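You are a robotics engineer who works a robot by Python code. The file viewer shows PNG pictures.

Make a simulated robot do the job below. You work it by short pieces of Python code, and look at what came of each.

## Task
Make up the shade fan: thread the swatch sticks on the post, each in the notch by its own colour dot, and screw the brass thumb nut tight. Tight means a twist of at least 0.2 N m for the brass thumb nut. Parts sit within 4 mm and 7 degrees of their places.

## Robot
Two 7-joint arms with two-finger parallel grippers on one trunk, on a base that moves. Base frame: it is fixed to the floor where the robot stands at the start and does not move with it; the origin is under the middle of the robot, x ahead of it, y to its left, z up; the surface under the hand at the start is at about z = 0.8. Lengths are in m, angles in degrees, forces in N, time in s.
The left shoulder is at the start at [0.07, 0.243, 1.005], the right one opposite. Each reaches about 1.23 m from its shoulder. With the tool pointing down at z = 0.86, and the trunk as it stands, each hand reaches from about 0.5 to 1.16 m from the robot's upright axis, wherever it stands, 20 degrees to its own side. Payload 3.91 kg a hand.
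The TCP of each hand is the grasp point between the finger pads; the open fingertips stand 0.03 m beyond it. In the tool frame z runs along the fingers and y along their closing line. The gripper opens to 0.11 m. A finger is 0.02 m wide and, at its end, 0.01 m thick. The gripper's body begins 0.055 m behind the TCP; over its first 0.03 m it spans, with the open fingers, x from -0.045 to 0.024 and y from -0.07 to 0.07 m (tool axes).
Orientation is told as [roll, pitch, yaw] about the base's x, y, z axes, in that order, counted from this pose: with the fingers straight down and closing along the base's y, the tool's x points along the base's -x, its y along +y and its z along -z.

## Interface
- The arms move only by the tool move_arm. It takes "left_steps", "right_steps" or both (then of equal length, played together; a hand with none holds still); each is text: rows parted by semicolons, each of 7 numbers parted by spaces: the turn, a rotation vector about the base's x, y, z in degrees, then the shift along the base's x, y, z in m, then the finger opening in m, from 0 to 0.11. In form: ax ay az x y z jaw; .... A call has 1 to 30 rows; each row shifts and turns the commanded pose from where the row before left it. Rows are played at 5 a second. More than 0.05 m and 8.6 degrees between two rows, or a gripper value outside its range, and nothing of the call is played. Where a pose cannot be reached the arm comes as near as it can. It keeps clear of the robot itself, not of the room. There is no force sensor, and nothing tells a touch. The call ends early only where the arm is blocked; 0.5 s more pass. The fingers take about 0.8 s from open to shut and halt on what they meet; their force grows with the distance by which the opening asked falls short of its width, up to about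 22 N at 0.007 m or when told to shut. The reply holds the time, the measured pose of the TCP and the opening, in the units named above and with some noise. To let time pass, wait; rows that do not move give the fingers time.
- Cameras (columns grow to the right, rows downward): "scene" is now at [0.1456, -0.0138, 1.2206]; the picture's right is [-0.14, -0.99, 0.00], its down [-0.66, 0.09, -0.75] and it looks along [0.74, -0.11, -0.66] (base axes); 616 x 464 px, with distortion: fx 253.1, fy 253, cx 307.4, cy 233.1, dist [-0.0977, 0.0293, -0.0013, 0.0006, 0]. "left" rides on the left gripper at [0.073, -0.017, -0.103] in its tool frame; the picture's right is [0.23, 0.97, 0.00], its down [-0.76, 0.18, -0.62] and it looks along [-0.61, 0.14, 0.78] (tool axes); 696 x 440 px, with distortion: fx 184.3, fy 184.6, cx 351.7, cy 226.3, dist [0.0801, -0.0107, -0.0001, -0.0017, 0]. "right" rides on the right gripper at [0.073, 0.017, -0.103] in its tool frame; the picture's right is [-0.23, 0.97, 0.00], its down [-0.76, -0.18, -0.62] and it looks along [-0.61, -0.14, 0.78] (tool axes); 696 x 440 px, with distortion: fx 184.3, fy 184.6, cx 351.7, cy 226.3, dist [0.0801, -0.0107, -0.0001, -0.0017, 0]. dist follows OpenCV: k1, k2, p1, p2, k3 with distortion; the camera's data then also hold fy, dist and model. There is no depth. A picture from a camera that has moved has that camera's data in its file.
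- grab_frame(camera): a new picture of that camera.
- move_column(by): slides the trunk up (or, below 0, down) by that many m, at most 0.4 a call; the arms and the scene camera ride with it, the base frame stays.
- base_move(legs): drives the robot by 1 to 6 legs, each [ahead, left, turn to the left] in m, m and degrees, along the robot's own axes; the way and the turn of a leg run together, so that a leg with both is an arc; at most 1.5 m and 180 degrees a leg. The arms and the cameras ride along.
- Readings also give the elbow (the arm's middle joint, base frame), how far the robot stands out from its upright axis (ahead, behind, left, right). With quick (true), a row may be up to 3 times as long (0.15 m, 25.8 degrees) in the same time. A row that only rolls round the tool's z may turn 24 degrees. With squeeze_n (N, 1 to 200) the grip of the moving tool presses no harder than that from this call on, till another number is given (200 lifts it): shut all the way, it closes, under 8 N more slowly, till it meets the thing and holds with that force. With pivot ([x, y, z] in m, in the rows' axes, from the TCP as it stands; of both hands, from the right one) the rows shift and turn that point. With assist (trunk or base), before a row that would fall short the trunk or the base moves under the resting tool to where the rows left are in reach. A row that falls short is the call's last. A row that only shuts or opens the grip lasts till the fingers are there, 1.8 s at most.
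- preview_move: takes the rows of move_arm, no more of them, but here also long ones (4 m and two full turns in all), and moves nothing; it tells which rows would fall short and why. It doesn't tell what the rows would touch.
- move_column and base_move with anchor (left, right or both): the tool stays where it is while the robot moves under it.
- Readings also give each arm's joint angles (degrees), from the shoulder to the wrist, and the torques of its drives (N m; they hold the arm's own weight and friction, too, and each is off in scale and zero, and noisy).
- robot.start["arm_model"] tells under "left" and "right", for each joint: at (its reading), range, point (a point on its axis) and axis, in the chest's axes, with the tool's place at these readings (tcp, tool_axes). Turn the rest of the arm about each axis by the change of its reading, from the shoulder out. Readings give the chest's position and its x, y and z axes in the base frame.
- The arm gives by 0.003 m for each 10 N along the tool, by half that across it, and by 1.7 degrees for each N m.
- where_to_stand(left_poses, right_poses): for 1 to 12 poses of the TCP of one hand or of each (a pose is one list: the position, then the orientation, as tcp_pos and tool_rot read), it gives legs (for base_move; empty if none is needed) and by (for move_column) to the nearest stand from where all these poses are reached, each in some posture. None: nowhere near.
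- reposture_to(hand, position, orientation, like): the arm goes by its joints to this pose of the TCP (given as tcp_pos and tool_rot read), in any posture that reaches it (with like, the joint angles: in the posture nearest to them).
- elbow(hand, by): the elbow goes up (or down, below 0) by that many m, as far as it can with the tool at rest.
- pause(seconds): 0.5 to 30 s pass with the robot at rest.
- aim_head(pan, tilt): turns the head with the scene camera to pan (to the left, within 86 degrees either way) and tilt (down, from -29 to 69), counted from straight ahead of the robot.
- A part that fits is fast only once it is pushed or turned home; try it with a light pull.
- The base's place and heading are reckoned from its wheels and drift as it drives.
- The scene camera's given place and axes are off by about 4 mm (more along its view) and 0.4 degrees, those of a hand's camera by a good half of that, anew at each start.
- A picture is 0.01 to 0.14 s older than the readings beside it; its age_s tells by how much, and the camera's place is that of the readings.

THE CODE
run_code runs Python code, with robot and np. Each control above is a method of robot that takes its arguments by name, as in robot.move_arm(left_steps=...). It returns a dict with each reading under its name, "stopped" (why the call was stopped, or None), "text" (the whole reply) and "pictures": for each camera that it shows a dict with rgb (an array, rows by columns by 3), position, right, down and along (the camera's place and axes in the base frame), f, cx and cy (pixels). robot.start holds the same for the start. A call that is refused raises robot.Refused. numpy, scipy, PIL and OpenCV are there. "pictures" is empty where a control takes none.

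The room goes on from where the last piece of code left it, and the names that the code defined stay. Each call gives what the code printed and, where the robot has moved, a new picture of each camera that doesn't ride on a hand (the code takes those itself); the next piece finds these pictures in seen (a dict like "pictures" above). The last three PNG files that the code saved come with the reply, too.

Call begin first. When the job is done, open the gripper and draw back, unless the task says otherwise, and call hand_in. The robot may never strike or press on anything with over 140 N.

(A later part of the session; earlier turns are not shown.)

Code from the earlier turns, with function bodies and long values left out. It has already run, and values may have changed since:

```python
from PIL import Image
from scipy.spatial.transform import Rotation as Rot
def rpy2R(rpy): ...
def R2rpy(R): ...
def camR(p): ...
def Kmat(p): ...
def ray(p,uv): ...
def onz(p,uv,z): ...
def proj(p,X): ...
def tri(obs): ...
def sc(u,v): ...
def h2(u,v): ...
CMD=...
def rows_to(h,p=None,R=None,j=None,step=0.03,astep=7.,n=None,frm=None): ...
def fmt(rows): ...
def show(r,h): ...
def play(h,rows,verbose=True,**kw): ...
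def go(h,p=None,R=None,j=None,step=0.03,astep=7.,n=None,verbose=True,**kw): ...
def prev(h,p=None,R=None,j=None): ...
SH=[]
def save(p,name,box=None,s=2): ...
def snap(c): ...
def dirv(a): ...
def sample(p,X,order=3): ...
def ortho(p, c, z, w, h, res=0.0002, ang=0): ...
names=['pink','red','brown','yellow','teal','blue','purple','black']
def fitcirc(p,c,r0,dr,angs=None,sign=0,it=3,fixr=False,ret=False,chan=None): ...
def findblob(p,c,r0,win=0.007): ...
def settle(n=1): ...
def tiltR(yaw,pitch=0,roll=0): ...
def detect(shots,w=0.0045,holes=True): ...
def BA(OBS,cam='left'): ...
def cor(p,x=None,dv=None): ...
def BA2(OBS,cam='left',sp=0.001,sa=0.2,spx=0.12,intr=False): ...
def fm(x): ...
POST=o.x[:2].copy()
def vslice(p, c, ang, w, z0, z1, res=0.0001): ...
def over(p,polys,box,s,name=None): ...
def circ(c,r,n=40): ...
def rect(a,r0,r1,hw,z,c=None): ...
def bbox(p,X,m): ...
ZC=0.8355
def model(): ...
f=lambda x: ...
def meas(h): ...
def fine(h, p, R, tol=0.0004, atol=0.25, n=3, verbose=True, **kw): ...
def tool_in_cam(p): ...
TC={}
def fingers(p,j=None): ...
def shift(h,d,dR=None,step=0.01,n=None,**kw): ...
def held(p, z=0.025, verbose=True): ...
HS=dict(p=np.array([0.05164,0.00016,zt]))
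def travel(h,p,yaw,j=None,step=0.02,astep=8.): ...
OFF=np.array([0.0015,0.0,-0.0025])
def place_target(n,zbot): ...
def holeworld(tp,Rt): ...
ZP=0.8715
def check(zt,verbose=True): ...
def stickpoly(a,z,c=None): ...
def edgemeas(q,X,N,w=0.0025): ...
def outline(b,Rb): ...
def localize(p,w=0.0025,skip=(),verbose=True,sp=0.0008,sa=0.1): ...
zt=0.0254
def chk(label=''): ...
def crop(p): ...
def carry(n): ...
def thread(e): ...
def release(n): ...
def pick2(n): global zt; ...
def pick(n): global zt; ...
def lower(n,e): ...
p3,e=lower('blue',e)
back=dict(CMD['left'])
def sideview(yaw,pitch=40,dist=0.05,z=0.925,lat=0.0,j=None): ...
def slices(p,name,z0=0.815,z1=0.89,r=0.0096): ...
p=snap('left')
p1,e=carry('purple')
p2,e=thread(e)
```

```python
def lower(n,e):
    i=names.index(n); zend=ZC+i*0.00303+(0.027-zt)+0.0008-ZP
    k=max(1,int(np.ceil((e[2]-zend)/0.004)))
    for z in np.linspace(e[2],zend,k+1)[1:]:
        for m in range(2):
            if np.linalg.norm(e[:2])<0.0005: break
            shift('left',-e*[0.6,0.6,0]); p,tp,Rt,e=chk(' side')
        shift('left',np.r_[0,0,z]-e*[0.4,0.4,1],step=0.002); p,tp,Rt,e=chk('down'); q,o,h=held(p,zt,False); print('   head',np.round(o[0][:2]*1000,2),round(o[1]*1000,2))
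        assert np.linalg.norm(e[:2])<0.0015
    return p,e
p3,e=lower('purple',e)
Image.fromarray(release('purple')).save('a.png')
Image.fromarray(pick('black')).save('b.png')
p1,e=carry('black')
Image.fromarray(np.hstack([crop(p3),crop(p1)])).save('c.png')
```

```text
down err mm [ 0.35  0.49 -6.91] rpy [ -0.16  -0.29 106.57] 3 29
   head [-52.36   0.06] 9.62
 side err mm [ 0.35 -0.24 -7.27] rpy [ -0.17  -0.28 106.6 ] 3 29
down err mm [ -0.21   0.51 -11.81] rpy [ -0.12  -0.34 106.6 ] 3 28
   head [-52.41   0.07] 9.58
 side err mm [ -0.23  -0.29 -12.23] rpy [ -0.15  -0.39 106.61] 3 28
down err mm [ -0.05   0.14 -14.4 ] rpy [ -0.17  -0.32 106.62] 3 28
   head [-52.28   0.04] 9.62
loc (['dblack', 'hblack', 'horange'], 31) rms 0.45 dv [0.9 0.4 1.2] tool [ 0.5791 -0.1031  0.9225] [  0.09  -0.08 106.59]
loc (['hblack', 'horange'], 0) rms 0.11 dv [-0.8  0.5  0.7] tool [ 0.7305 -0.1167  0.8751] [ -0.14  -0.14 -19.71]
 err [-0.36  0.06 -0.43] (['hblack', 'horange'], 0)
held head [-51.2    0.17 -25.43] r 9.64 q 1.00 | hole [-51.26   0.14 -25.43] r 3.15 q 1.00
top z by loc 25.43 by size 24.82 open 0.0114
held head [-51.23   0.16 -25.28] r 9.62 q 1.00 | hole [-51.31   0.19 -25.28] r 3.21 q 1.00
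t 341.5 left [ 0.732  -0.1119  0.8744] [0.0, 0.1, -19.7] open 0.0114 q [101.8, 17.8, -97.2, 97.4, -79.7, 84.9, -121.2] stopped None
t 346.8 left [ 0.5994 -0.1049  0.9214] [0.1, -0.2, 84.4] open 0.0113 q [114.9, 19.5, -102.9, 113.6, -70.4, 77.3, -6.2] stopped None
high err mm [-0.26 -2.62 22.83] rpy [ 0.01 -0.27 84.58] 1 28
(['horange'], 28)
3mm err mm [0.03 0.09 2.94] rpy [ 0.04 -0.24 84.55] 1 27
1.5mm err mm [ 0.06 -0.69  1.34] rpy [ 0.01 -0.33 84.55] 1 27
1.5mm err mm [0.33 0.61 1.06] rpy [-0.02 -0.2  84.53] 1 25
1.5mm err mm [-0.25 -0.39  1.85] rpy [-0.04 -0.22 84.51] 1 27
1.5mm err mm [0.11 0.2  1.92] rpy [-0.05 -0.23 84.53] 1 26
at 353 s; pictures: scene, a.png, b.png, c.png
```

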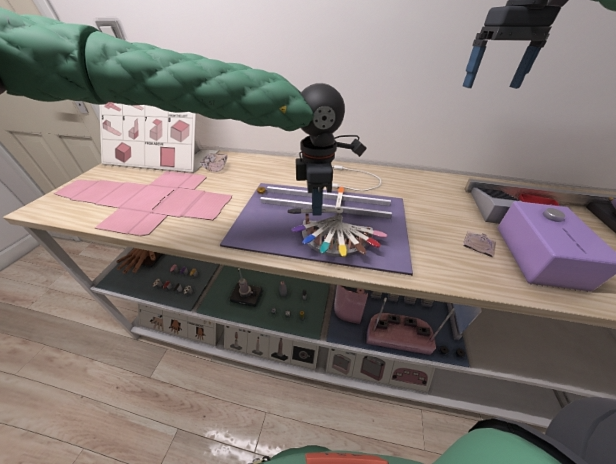

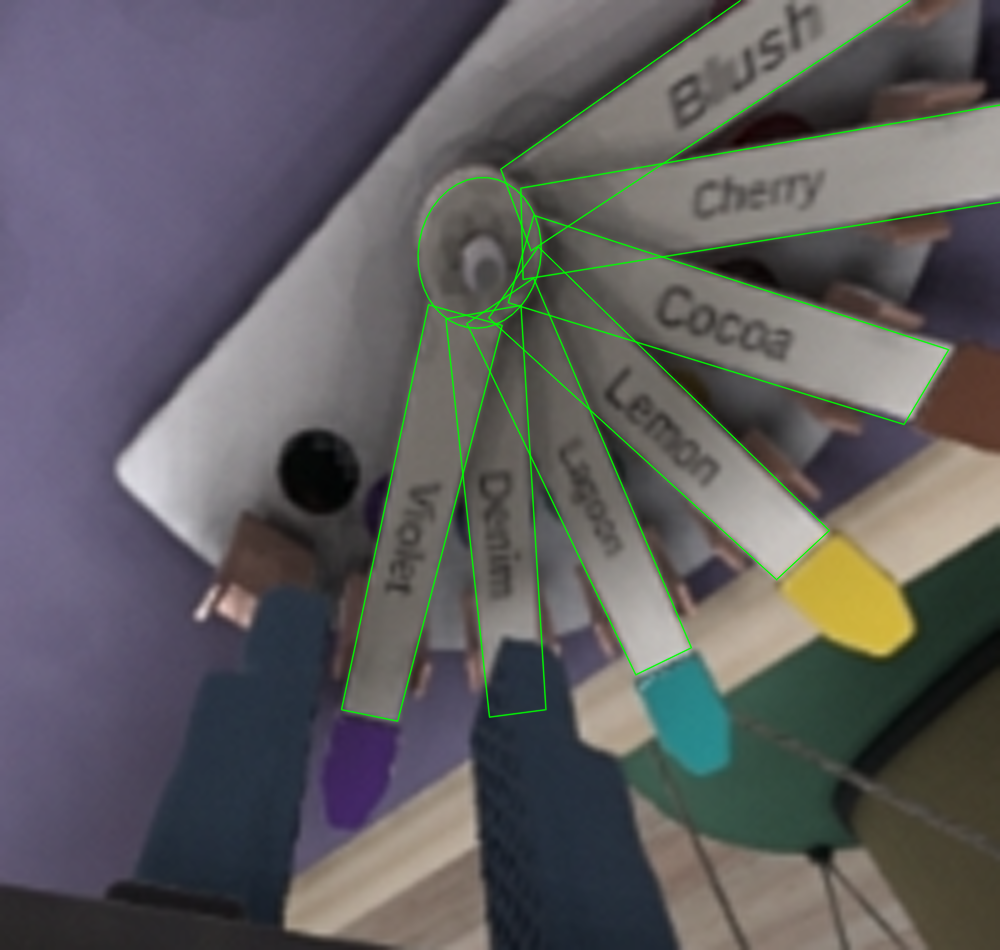

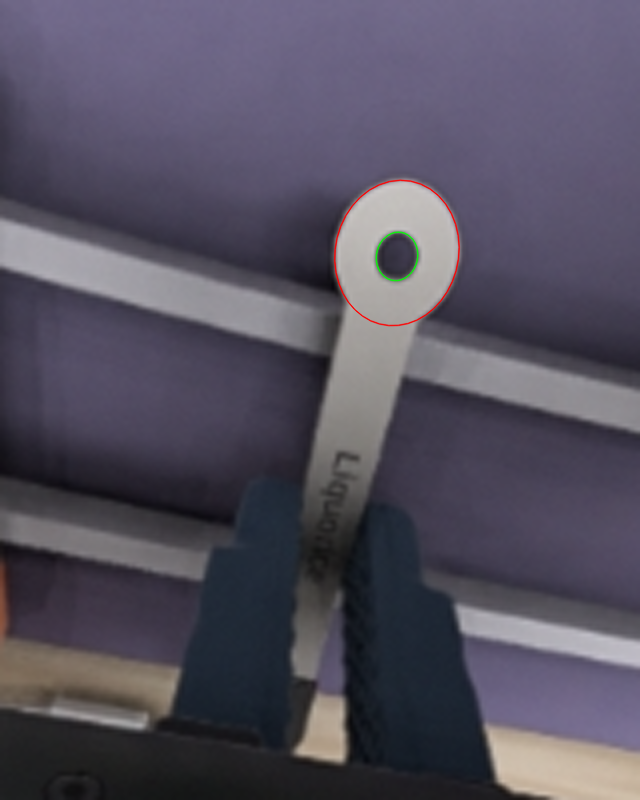

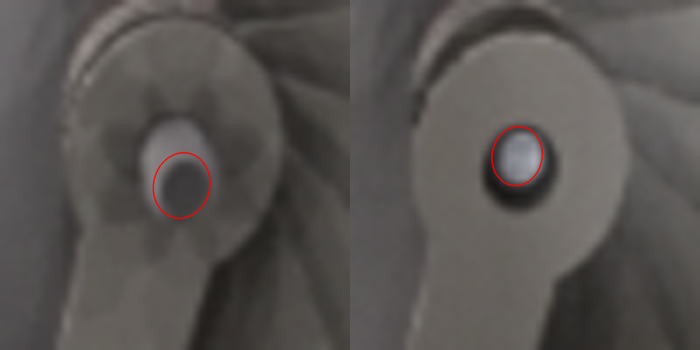

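```python
P0=POST.copy(); bias=0.00025*dirv(174)+0.0001*dirv(84)
POST=P0+bias; e=e-np.r_[bias,0]; print(e)
p2,e=thread(e)
p3,e=lower('black',e)
Image.fromarray(np.hstack([crop(p2),crop(p3)])).save('c.png')
POST=P0
Image.fromarray(release('black')).save('a.png')
```

```text
[0.0003 0.0001 0.0019]
in err mm [-0.26  0.52 -4.09] rpy [ 0.   -0.2  84.57] 1 26
held head [-51.44   0.13 -25.28] r 9.60 q 1.00 | hole [-51.36   0.22 -25.28] r 3.41 q 1.00
 side err mm [-0.27 -0.2  -4.73] rpy [-0.02 -0.24 84.53] 1 26
down err mm [ 0.51  0.08 -6.23] rpy [-0.04 -0.23 84.52] 1 26
   head [-51.39   0.19] 9.61
 side err mm [ 0.53  0.07 -6.17] rpy [-0.04 -0.23 84.52] 1 26
 side err mm [ 0.52  0.07 -6.19] rpy [-0.04 -0.23 84.52] 1 26
down err mm [-0.51 -0.28 -9.42] rpy [-0.1  -0.19 84.51] 1 26
   head [-51.41   0.2 ] 9.59
 side err mm [-0.48 -0.25 -9.41] rpy [-0.1  -0.19 84.51] 1 26
 side err mm [-0.46 -0.24 -9.43] rpy [-0.1  -0.19 84.52] 1 26
down err mm [  0.54   0.03 -11.91] rpy [-0.09 -0.2  84.47] 1 24
   head [-51.32   0.22] 9.58
loc (['horange'], 23) rms 0.26 dv [-0.  -0.2  0.8] tool [ 0.5991 -0.1024  0.9232] [-0.42 -0.26 84.42]
at 366 s; pictures: scene, c.png, a.png
```

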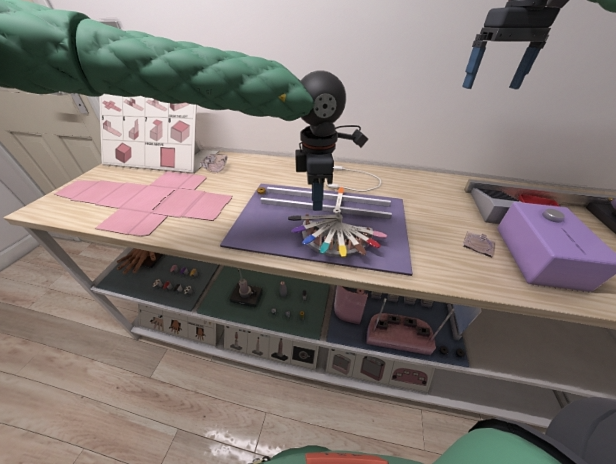

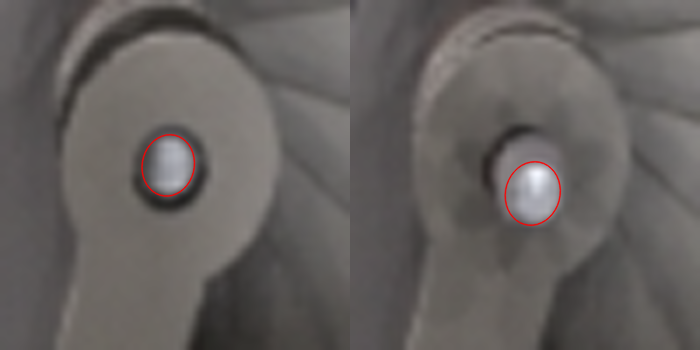

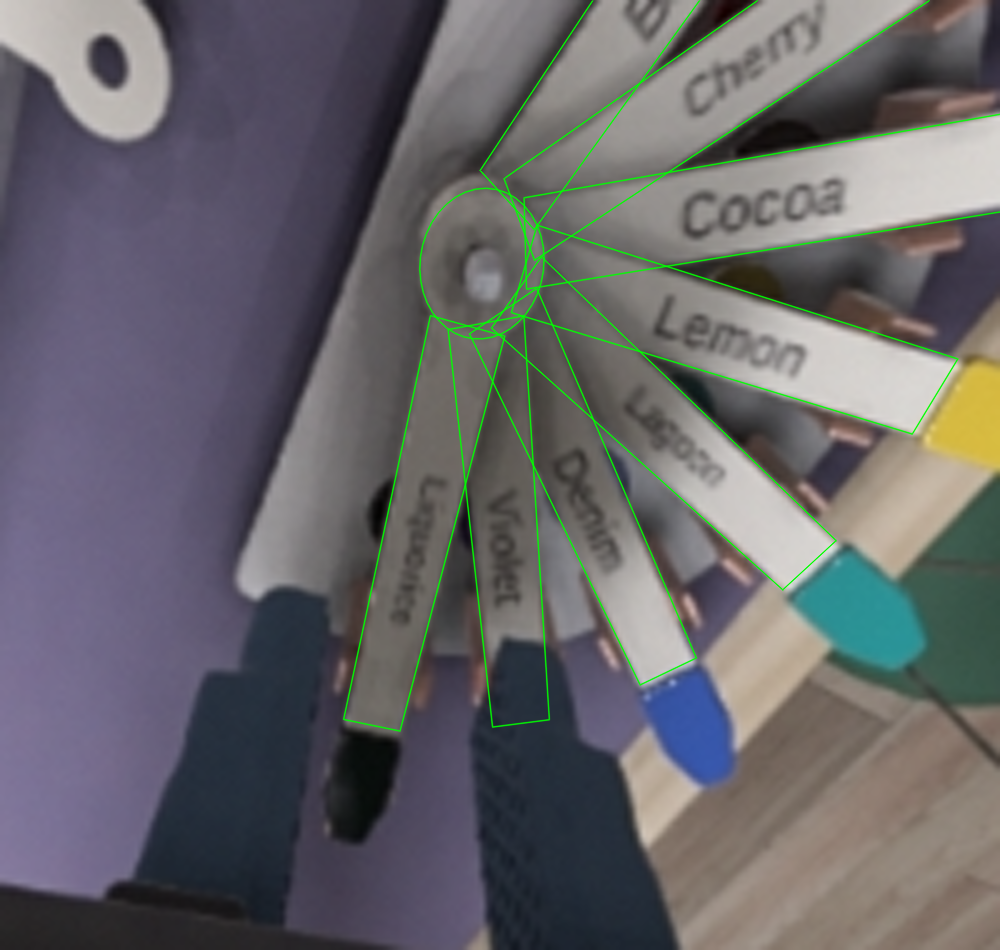

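```python
REF=[]
for yaw in [110,160]:
    travel('left',np.r_[POST+OFF[:2],0.915],yaw,j=0.06); settle()
    p=snap('left'); localize(p); REF.append(p)
over(cor(p),[(circ(np.r_[POST,ZP],0.0023),(255,0,0)),(circ(np.r_[POST,0.8598],0.0096),(0,255,0))],np.array([250,70,470,250]),5,'c.png')
back=dict(CMD['left'])
p=sideview(160,40,0.045,0.915,0,0.08)
slices(p,'a.png'); save(p,'b.png',(200,100,500,260),4.5)
```

```text
loc (['horange'], 25) rms 0.40 dv [-0.5 -0.4  0.2] tool [ 0.5937 -0.1555  0.9202] [ -0.02  -0.36 110.05]
loc (['horange'], 40) rms 0.45 dv [-0.9  0.2 -0.5] tool [ 0.594  -0.1559  0.9195] [ -0.31  -0.01 160.  ]
every row is in reach
t 373.3 left [ 0.6363 -0.1723  0.9197] [-0.3, -39.8, 160.4] open 0.08 q [110.7, 5.0, -108.8, 86.4, -35.9, 99.1, 53.7] stopped None
no features
[ 0.7561 -0.199   0.9534] 58.43656684042682
at 374 s; pictures: scene, c.png, a.png, b.png
```

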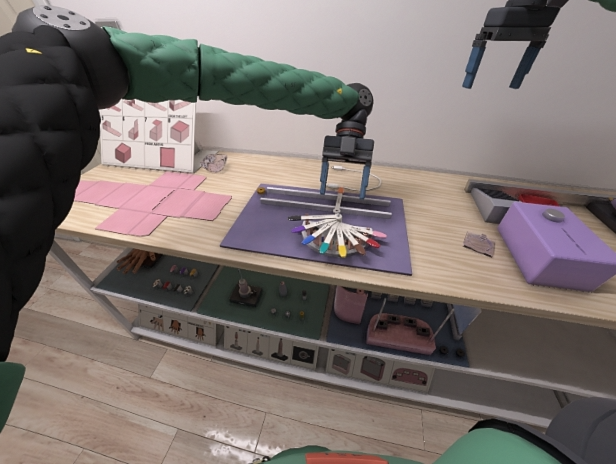

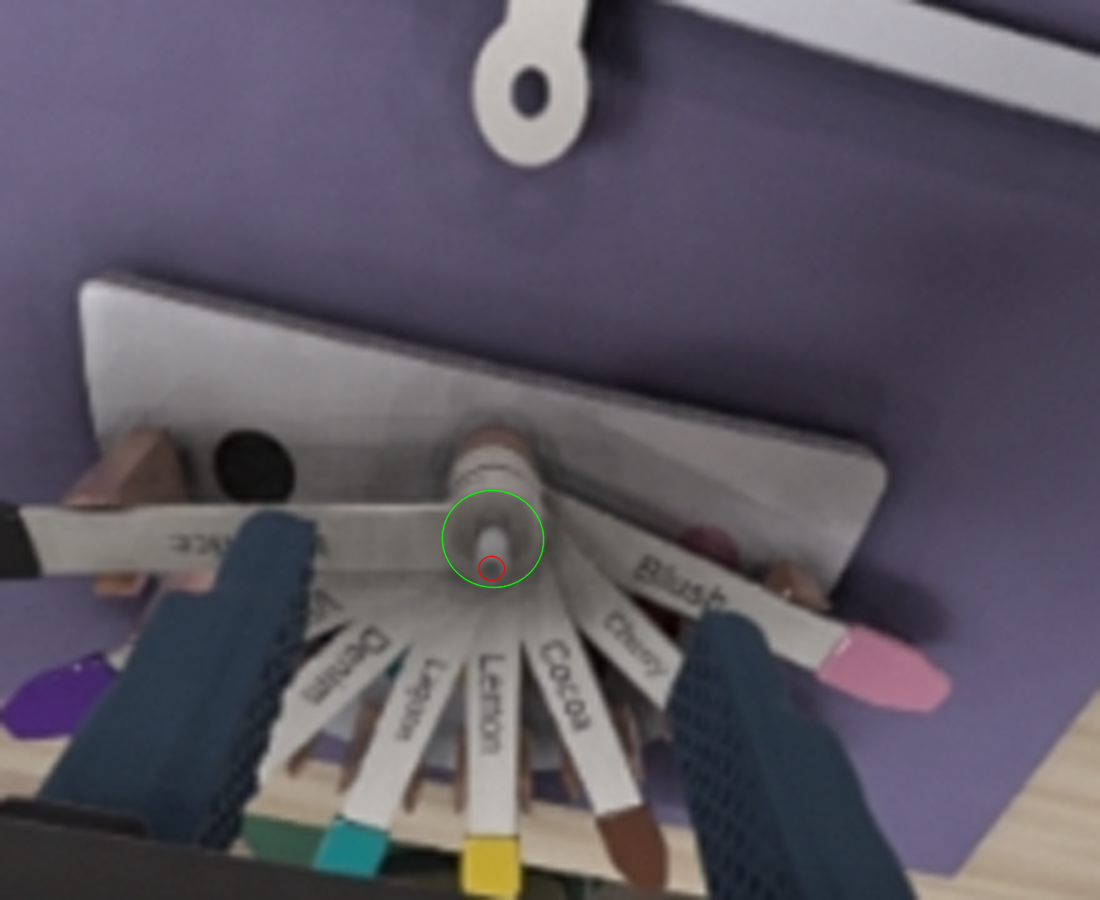

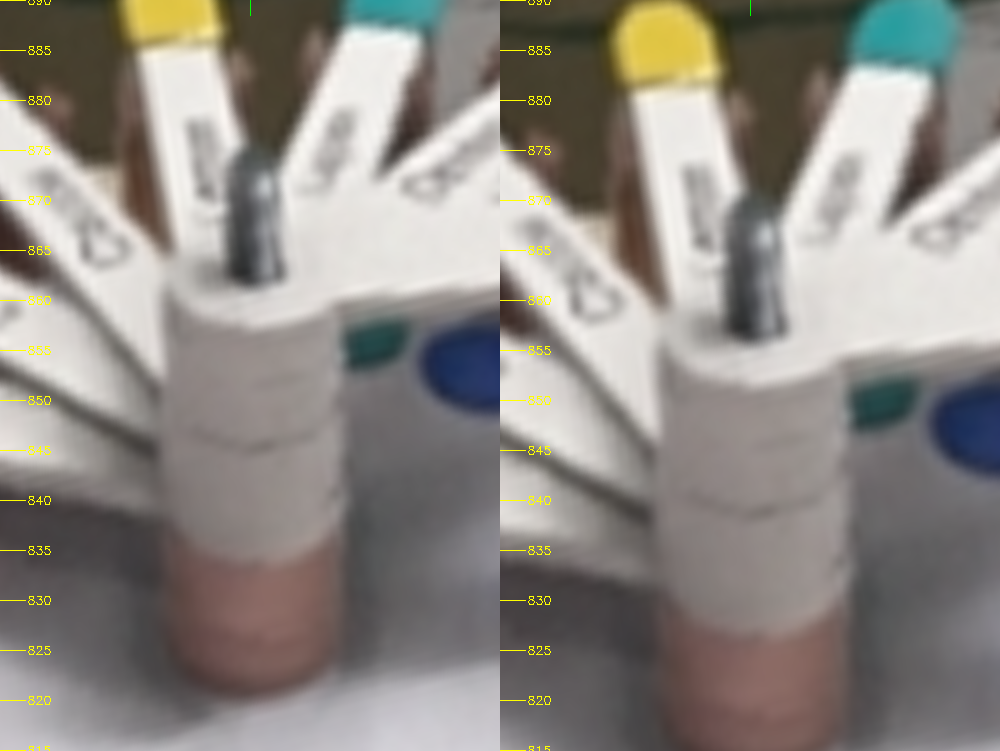

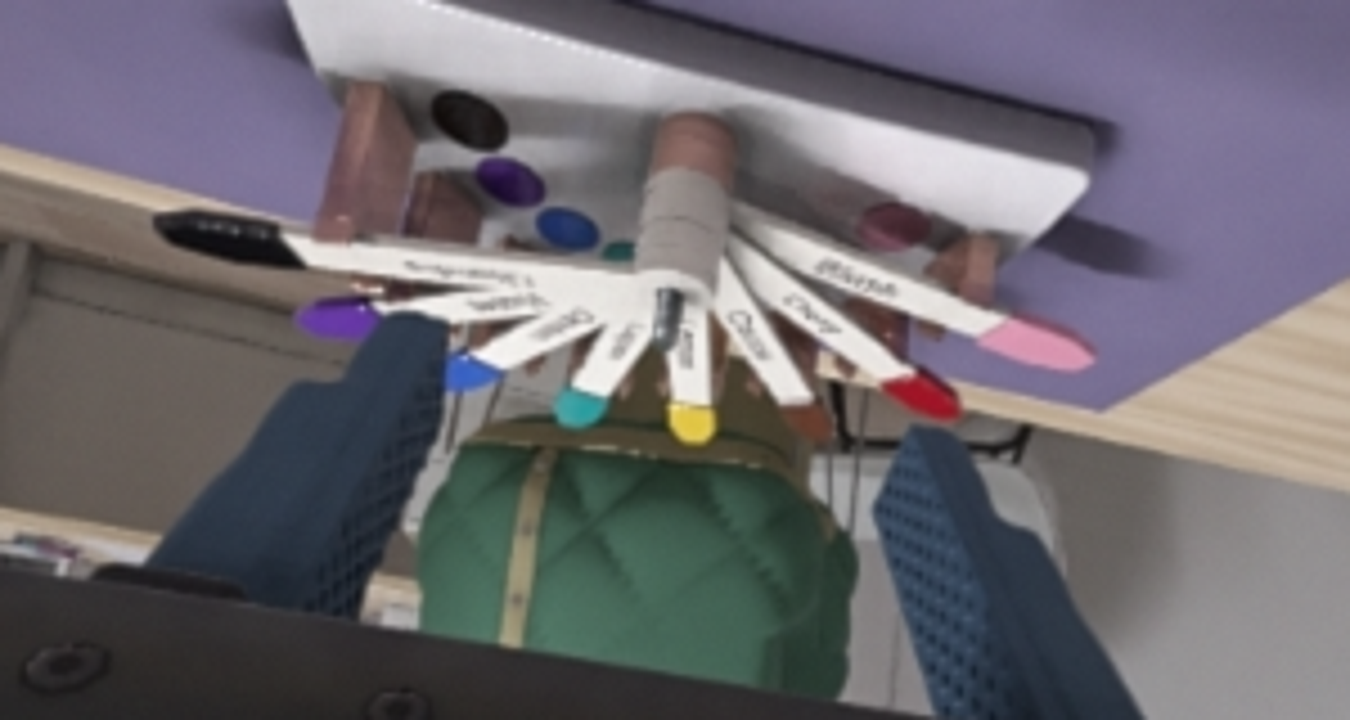

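```python
go('left',np.r_[back['p'][:2],0.93],back['R'],astep=6,verbose=False)
NUT=np.array([0.797,0.030])
travel('left',np.r_[NUT-0.03*dirv(-20),0.93],-10,j=0.08)
back=dict(CMD['left'])
R=tiltR(-10,-40); pos=np.r_[NUT-0.02*dirv(-10),0.87]
prev('left',pos,R)
go('left',pos,R,astep=6); settle(2); pN1=snap('left')
uu=proj(cor(pN1),np.r_[NUT,0.82])[0].astype(int); save(pN1,'a.png',(uu[0]-50,uu[1]-40,uu[0]+50,uu[1]+40),10)
go('left',back['p'],back['R'],astep=6,verbose=False)
travel('left',np.r_[NUT+0.03*dirv(70),0.885],70,j=0.045); settle(); pN2=snap('left')
uu=proj(cor(pN2),np.r_[NUT,0.82])[0].astype(int); save(pN2,'b.png',(uu[0]-50,uu[1]-40,uu[0]+50,uu[1]+40),10)
travel('left',np.r_[NUT+OFF[:2],0.875],70,j=0.045); settle(); pN3=snap('left')
uu=proj(cor(pN3),np.r_[NUT,0.82])[0].astype(int); save(pN3,'c.png',(uu[0]-70,uu[1]-50,uu[0]+70,uu[1]+50),8)
```

```text
every row is in reach
t 383.2 left [0.7754 0.0316 0.8741] [-0.1, -39.8, -9.7] open 0.08 q [103.7, 36.2, -103.4, 117.2, -122.9, 69.1, -99.6] stopped None
at 391 s; pictures: scene, a.png, b.png, c.png
```

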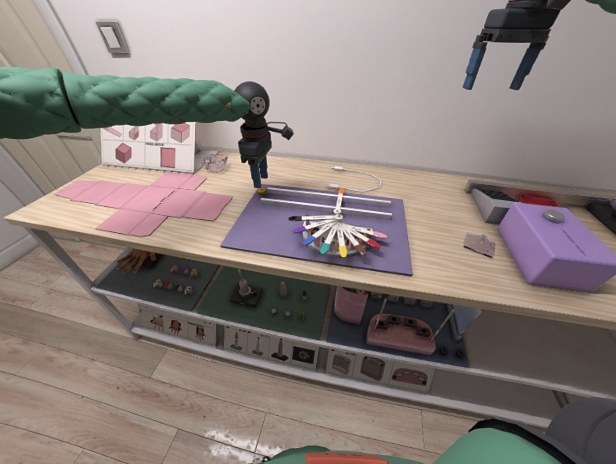

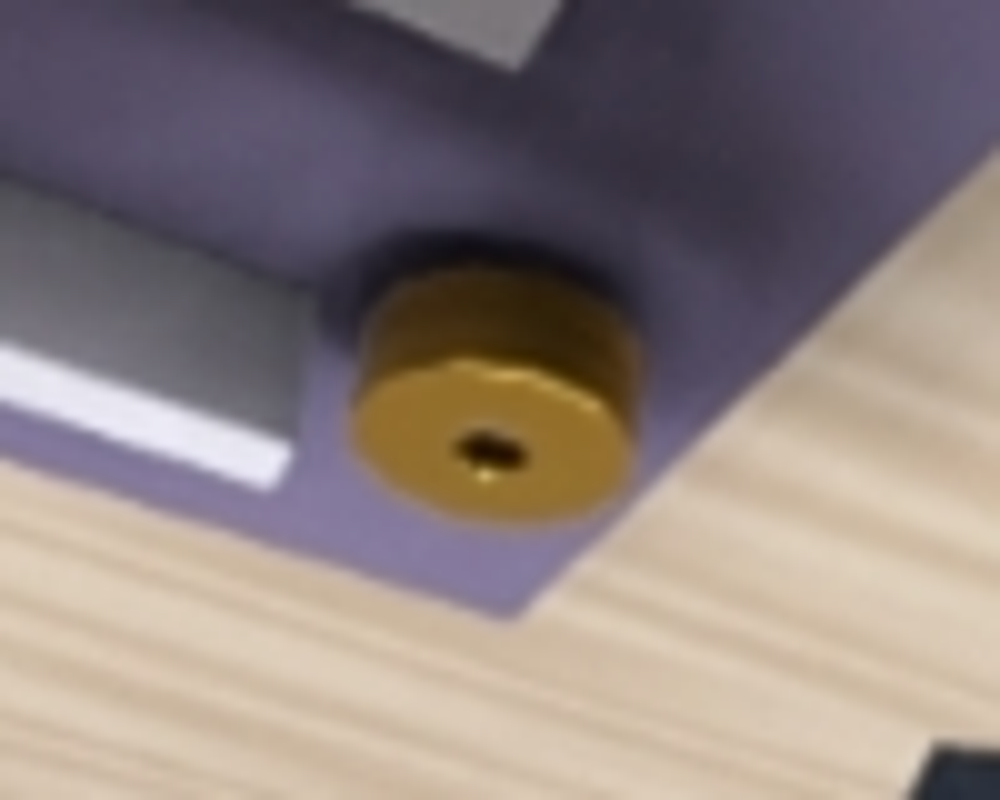

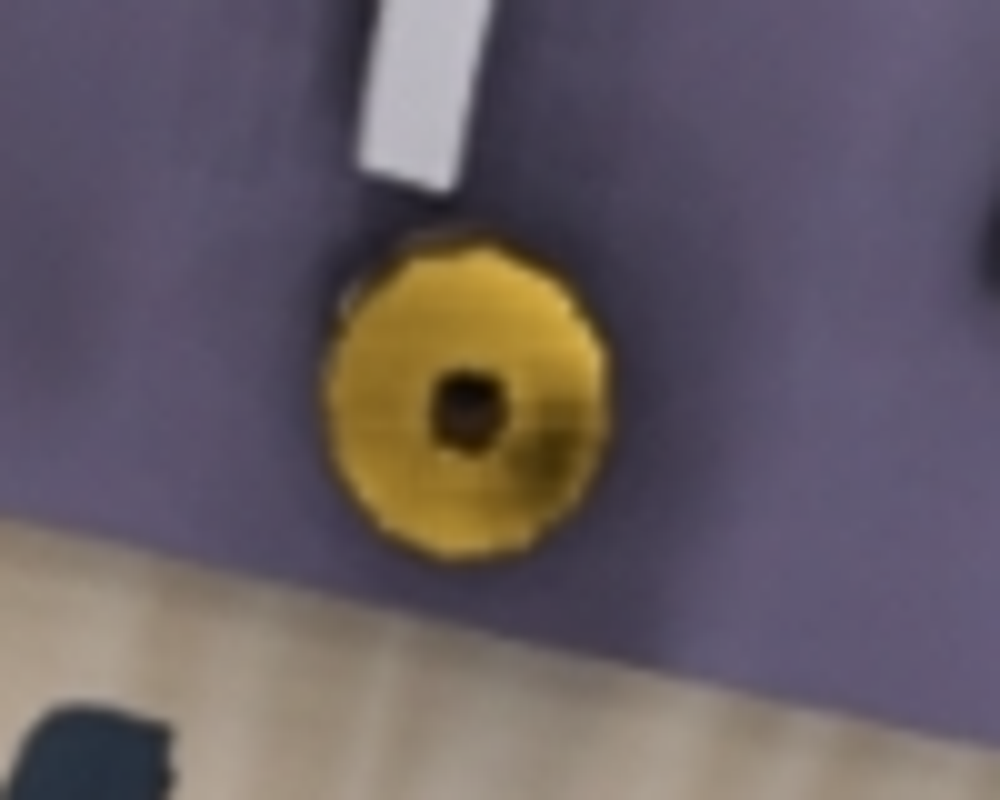

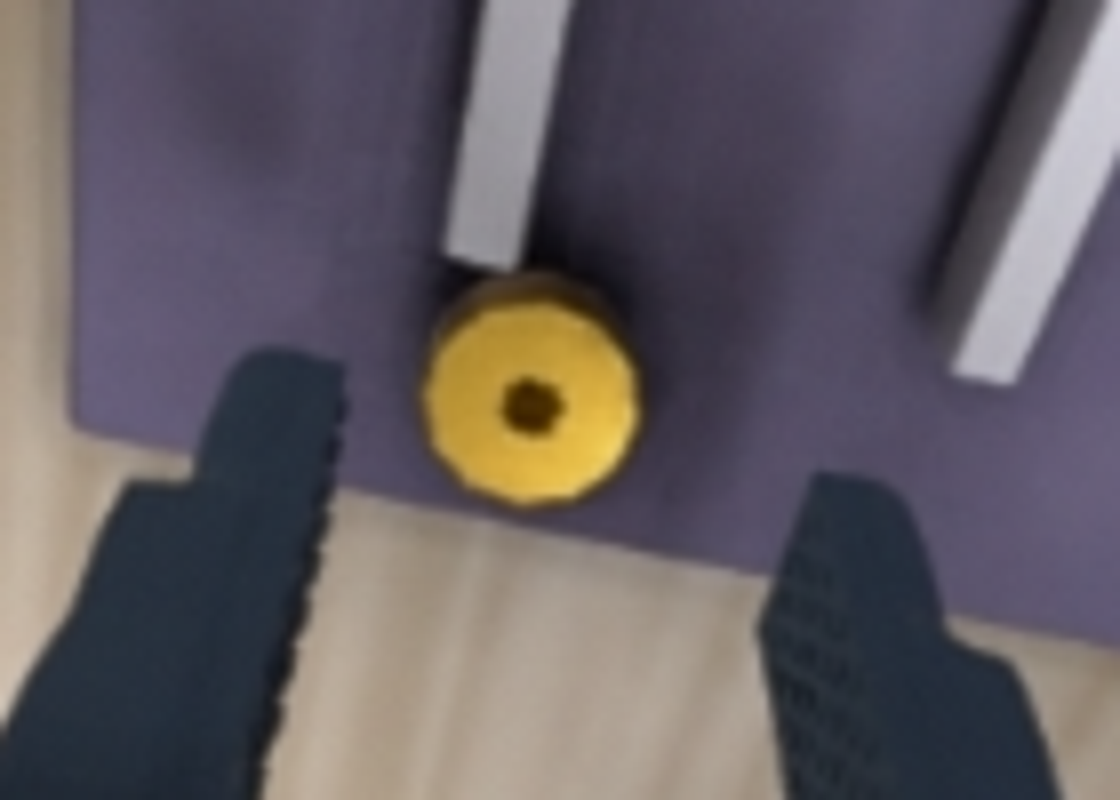

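```python
YEL=[1,0.6,-1.6]
obs=[]
for p in [SH[4],SH[5],SH[6],pN1,pN2,pN3]:
    q=cor(p); 
    o=fitcirc(q,np.r_[NUT,0.8235],0.0125,0.004,sign=-1,it=4,chan=[1,1,0]) if p is not pN1 else None
    c0=o[0] if o is not None else onz(q,[proj(q,np.r_[NUT,0.82])[0].astype(int)+np.array([-50+49.1-0.5,-40+45.2-0.5])],0.8235)[0]
    h=fitcirc(q,c0,0.003,0.0018,sign=1,it=4,chan=[1,1,0])
    print(p['id'],None if o is None else (o[0],o[1],o[3]),h[0],h[1],h[3])
    obs.append((q,proj(q,h[0])[0]))
X,res=tri(obs); print(X,res); NT=X.copy()
q=cor(pN1); c=onz(q,[obs[3][1]],X[2])[0]; v=c[:2]-q['position'][:2]; a=np.degrees(np.arctan2(v[1],v[0])); vv=v/np.linalg.norm(v)
Image.fromarray(vslice(q,c[:2]-0.0127*vv,a-90,0.05,0.80,0.845,0.00006)).save('a.png')
q=cor(pN2); c=onz(q,[obs[4][1]],X[2])[0]
im,_=ortho(q,c,X[2],0.04,0.04,0.00005,0); Image.fromarray(im).save('b.png')
def phase(q,c,r=0.0125):
    angs=np.arange(0,360,2.)
    o=fitcirc(q,c,r,0.001,angs=angs,sign=-1,it=2,ret=True,chan=[1,1,0])
    d=o[4]-o[0][:2]; rr=np.linalg.norm(d,axis=1)-o[1]; rr=np.clip(rr,-0.0005,0.0005); th=np.arctan2(d[:,1],d[:,0])
    return o,{n:(round(abs(np.mean(rr*np.exp(1j*n*th)))*2000,3),round(np.degrees(np.angle(np.mean(rr*np.exp(1j*n*th))))/n,1)) for n in [8,10,12,14,16]}
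for i,p in [(1,SH[5]),(4,pN2),(5,pN3)]:
    q=cor(p); c=onz(q,[obs[i][1]],X[2])[0]; o,ph=phase(q,c); print(o[0],o[1],ph)
```

```text
4 (array([0.8002, 0.0279, 0.8235]), np.float64(0.012751712036431688), np.float64(0.8333333333333334)) [0.8002 0.0281 0.8235] 0.002909081111214039 0.9
5 (array([0.801 , 0.0284, 0.8235]), np.float64(0.012547908347983933), np.float64(0.9666666666666667)) [0.8012 0.0285 0.8235] 0.003289852385626505 1.0
6 (array([0.8   , 0.0282, 0.8235]), np.float64(0.012798666574779034), np.float64(0.9)) [0.7999 0.0284 0.8235] 0.002920101364291225 0.95
151 None [0.7977 0.0286 0.8235] 0.0027165238876422086 0.8333333333333334
152 (array([0.8006, 0.0286, 0.8235]), np.float64(0.012195556001454503), np.float64(0.95)) [0.8006 0.0286 0.8235] 0.003468184561706612 0.95
153 (array([0.8011, 0.0278, 0.8235]), np.float64(0.012203806403410632), np.float64(0.9666666666666667)) [0.801  0.0277 0.8235] 0.0034276481501659974 0.9333333333333333
[0.8011 0.0286 0.8218] [array([0. , 0.1]), array([-0. , -0.7]), array([ 0.2, -0.1]), array([0.1, 0.4]), array([-0.5, -0.6]), array([0.1, 0.1])]
[0.8014 0.0284 0.8218] 0.012680226858841894 {8: (np.float64(0.001), np.float64(-9.6)), 10: (np.float64(0.021), np.float64(-10.7)), 12: (np.float64(0.15), np.float64(14.6)), 14: (np.float64(0.014), np.float64(-2.5)), 16: (np.float64(0.019), np.float64(1.1))}
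[0.8007 0.0291 0.8218] 0.01231090917376279 {8: (np.float64(0.059), np.float64(20.2)), 10: (np.float64(0.031), np.float64(1.3)), 12: (np.float64(0.151), np.float64(-14.2)), 14: (np.float64(0.031), np.float64(-0.4)), 16: (np.float64(0.037), np.float64(-7.9))}
[0.8012 0.0286 0.8218] 0.012322023082487374 {8: (np.float64(0.07), np.float64(-20.3)), 10: (np.float64(0.069), np.float64(8.7)), 12: (np.float64(0.161), np.float64(-13.6)), 14: (np.float64(0.019), np.float64(-9.5)), 16: (np.float64(0.037), np.float64(-9.3))}
at 391 s; pictures: a.png, b.png
```

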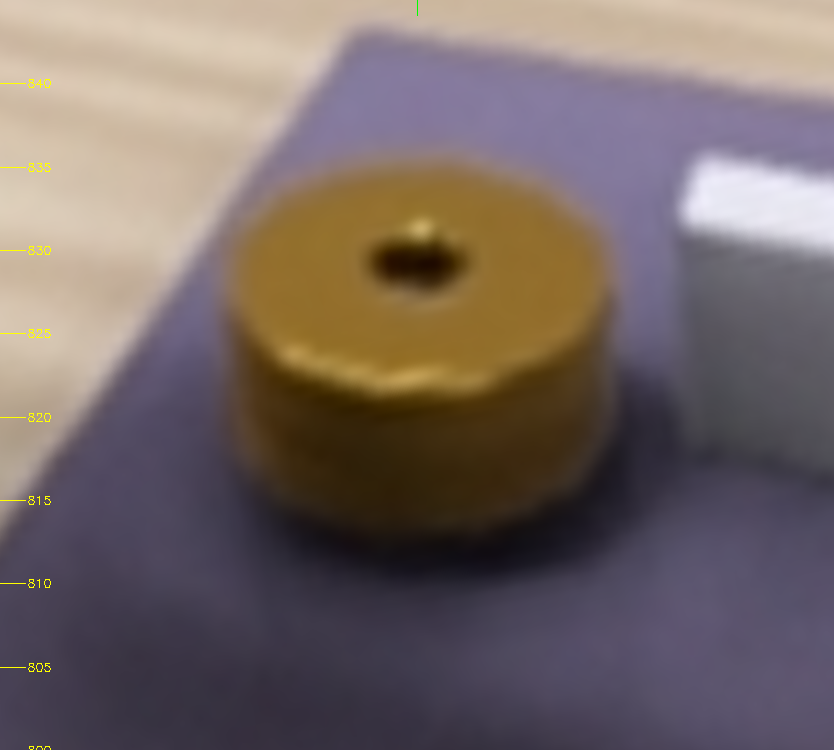

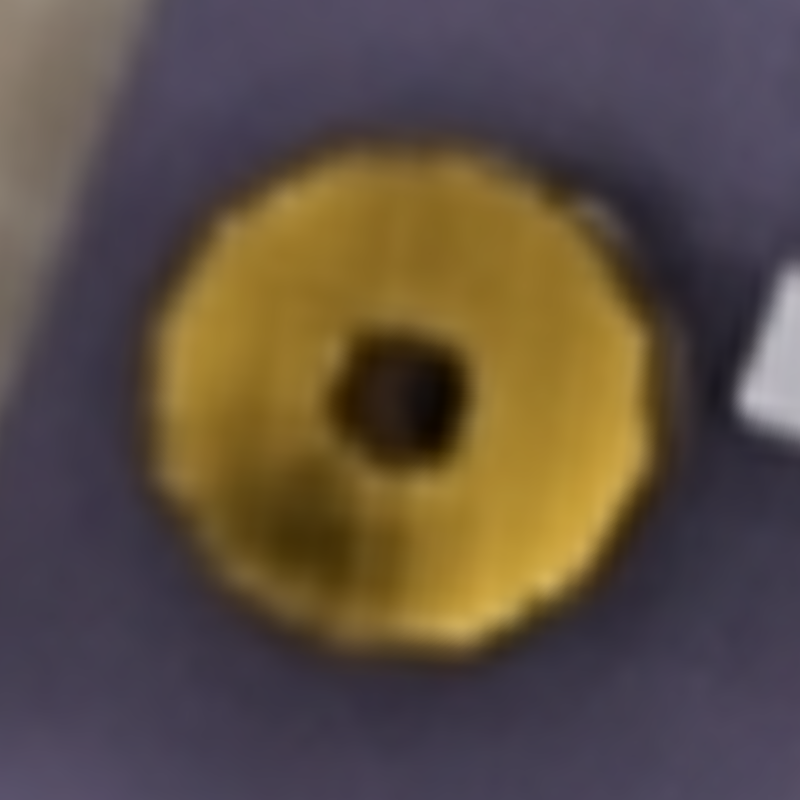

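```python
def toolcam(p):
    q=dict(p); Rc2,t=TC[p['cam']]; F=np.diag([-1.,1,-1])
    q['right'],q['down'],q['along']=Rc2@F; q['position']=F@(-Rc2.T@t); return q
def nutintool(p,z,c0=(0,0),w=0.002):
    q=toolcam(p)
    h=fitcirc(q,np.r_[c0,-z],0.0032,w,sign=1,it=4,chan=[1,1,0])
    print('nut hole in tool',np.round(h[0]*1000,2),'r %.2f q %.2f'%(h[1]*1000,h[3])); return q,h
travel('left',np.r_[NT[:2]+OFF[:2],0.862+OFF[2]],60.3); settle()
p=snap('left'); tp,Rt=tool_in_cam(p); print(tp,R2rpy(Rt),meas('left')[0])
q=cor(p); h=fitcirc(q,NT,0.0032,0.0025,sign=1,it=4,chan=[1,1,0]); print(h)
shift('left',np.r_[h[0][:2],0.8445]-tp,step=0.004)
p=snap('left'); tp,Rt=tool_in_cam(p); print(tp,R2rpy(Rt),meas('left')[0],CMD['left']['p'])
q,h=nutintool(p,tp[2]-NT[2])
over(cor(p),fingers(p)+[(circ(NT,0.0127),(255,0,0))],np.array([300,140,410,240]),9,'a.png');
```

```text
[0.8012 0.0258 0.8639] [ 0.1963 -0.1615 60.4497] [0.8019 0.0265 0.8632]
(array([0.8007, 0.0299, 0.8218]), np.float64(0.003557132368015896), np.float64(0.10635946175720201), np.float64(0.8666666666666667))
[0.8001 0.0297 0.844 ] [ 0.1093 -0.1975 60.4171] [0.8006 0.0303 0.8438] [0.8022 0.0326 0.8401]
nut hole in tool [ -0.22  -0.49 -22.17] r 3.47 q 0.98
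at 395 s; pictures: scene, a.png
```

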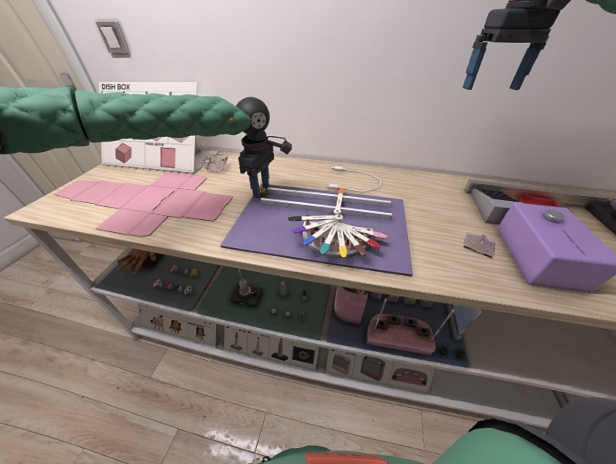

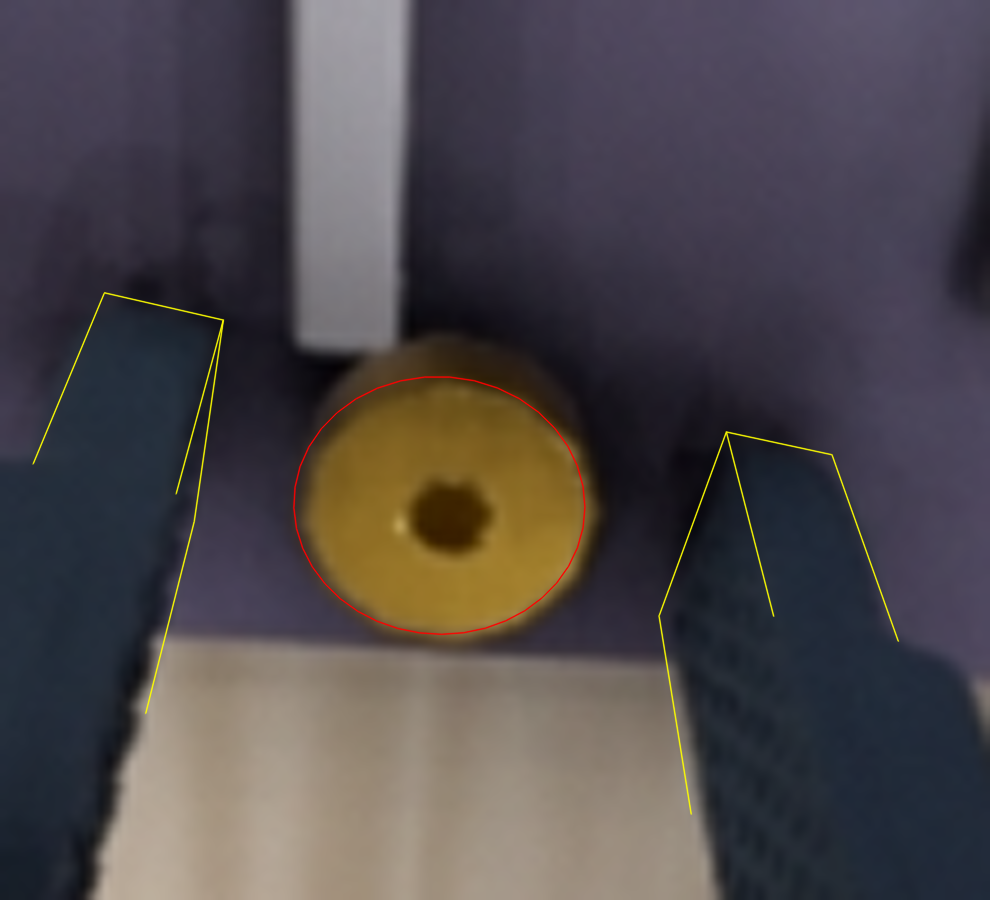

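```python
zn=0.0225
go('left',j=0.0,squeeze_n=14); settle()
p=snap('left'); tp,Rt=tool_in_cam(p); print(tp); q,h=nutintool(p,zn)
shift('left',[0,0,0.02],step=0.005)
p=snap('left'); q,h=nutintool(p,zn); HN=h[0].copy(); pHeld=p
over(q,[(circ(h[0],0.0127),(255,0,0)),(circ(h[0]-[0,0,0.0098],0.0127),(0,255,0))],np.array([300,140,410,240]),9,'a.png');
go('left',np.r_[CMD['left']['p'][:2],0.925],step=0.015)
for yaw,pitch in [(110,50),(100,50),(120,50),(90,45)]:
    R=tiltR(yaw,-pitch); pos=np.r_[POST-0.12*dirv(yaw),0.89]
    print(yaw,pitch); prev('right',pos,R)
```

```text
t 396.0 left [0.7998 0.033  0.8449] [-0.1, 0.0, 60.4] open 0.0247 q [104.5, 28.2, -105.7, 96.2, -78.6, 79.7, -54.4] stopped None
[0.8008 0.0309 0.8442]
nut hole in tool [ -0.15   0.19 -22.5 ] r 3.50 q 1.00
nut hole in tool [ -0.14   0.18 -22.5 ] r 3.42 q 1.00
t 400.0 left [0.8003 0.0308 0.929 ] [-0.1, -0.1, 60.4] open 0.0246 q [109.0, 28.2, -102.8, 94.8, -74.1, 84.8, -55.5] stopped None
110 50
right hand would fall short: row 6, 7, 8, 9, 10, 11, 12, 13, 14 (row 6: joint 6, 7 at its end (1 is at the shoulder); short by 0.004 m and 2.0 degrees; another posture of the arm reaches the last pose; with assist the robot looks for a place from which the rows are in reach)
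100 50
right hand would fall short: row 7, 8, 9, 10, 11, 12, 13 (row 7: joint 6, 7 at its end (1 is at the shoulder); short by 0.025 m and 8.0 degrees; another posture of the arm reaches the last pose; with assist the robot looks for a place from which the rows are in reach)
120 50
right hand would fall short: row 6, 7, 8, 9, 10, 11, 12, 13, 14, 15 (row 6: joint 6, 7 at its end (1 is at the shoulder); short by 0.007 m and 3.0 degrees; another posture of the arm reaches the last pose; with assist the robot looks for a place from which the rows are in reach)
90 45
right hand would fall short: row 7, 8, 9, 10, 11, 12 (row 7: joint 6, 7 at its end (1 is at the shoulder); short by 0.022 m and 6.0 degrees; another posture of the arm reaches the last pose; with assist the robot looks for a place from which the rows are in reach)
at 400 s; pictures: scene, a.png
```

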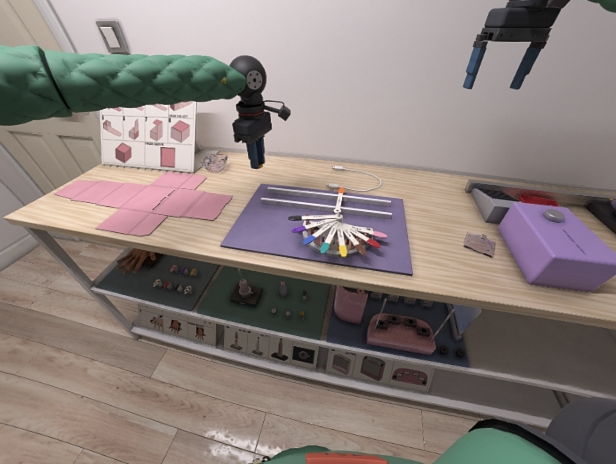

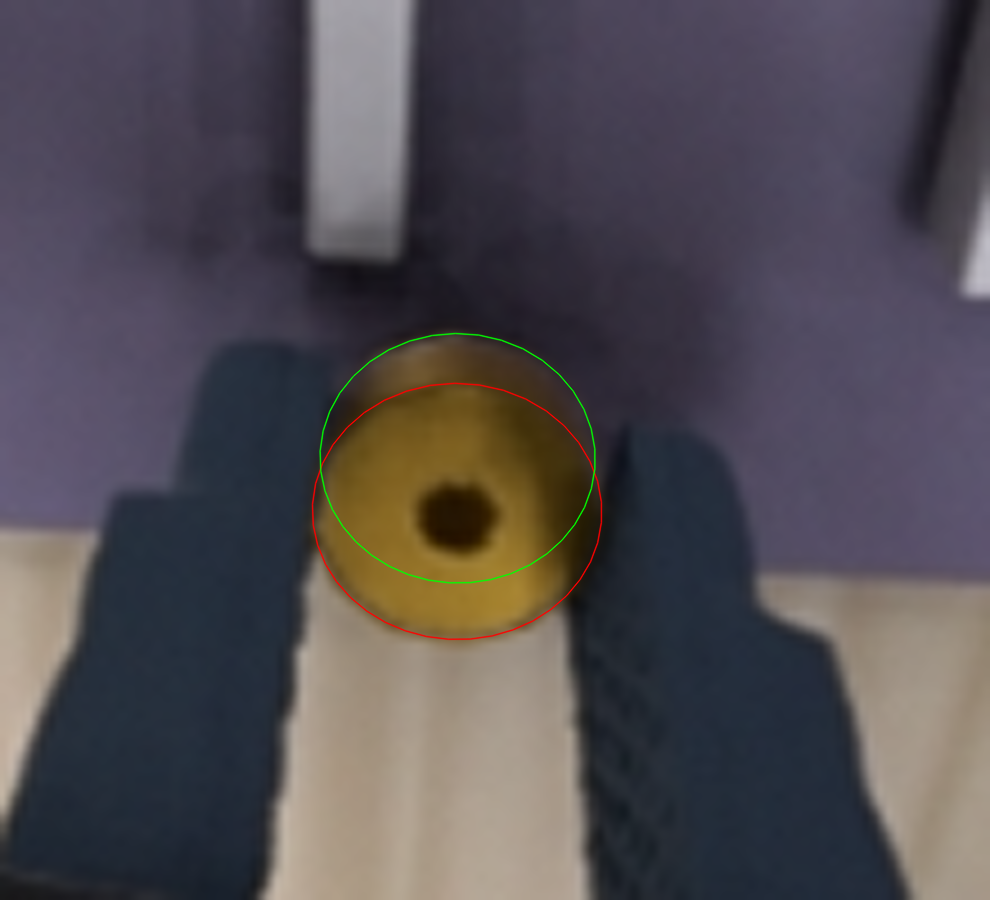

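```python
yawR=110; RR=tiltR(yawR,-55); posR=np.r_[POST-0.15*dirv(yawR),0.895]
mid=np.array([0.66,-0.36,1.0])
r1,c1=rows_to('right',mid,None,None,0.05,8.5)
n=11; r2=[[0,0,-250/n,0,0,0,0.11] for _ in range(n)]
c2={'p':mid,'R':Rot.from_euler('z',-250,degrees=True).as_matrix()@c1['R'],'j':0.11}
r3,c3=rows_to('right',posR,RR,None,0.05,8.5,frm=c2)
print(len(r1+r2+r3),robot.preview_move(right_steps=fmt(r1+r2+r3))['text'])
S=snap('scene'); print(onz(S,[[520,205],[615,210],[505,235],[535,265]],0.90))
```

```text
22 every row is in reach
[[ 0.5276 -0.5696  0.9   ]
 [ 0.4774 -0.7822  0.9   ]
 [ 0.4396 -0.4542  0.9   ]
 [ 0.3598 -0.4519  0.9   ]]
at 400 s; pictures: scene
```

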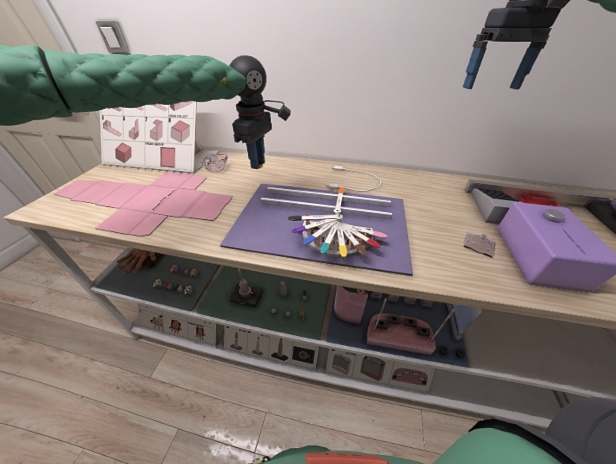

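```python
play('right',r1); CMD['right']=c1
play('right',[[0,0,-250/16,0,0,0,0.11] for _ in range(16)]); CMD['right']=c2
r=go('right',posR+[0,0,0.05],RR,astep=6); print(r['right_elbow'])
p=snap('right'); save(p,'a.png')
```

```text
t 401.9 right [ 0.6603 -0.3583  1.0014] [0.0, 0.1, -0.1] open 0.11 q [110.7, 64.8, -92.5, 115.2, -75.3, 100.6, -128.4] stopped None
t 406.3 right [ 0.6589 -0.3588  1.0016] [0.1, 0.1, 110.2] open 0.11 q [122.1, 64.1, -106.3, 115.3, -72.8, 95.6, 119.8] stopped None
t 408.6 right [ 0.6428 -0.2943  0.9462] [0.2, -55.3, 110.2] open 0.11 q [104.1, 69.7, -100.3, 111.1, -31.6, 73.5, 102.8] stopped None
[0.2864, -0.7372, 1.0503]
at 409 s; pictures: scene, a.png
```

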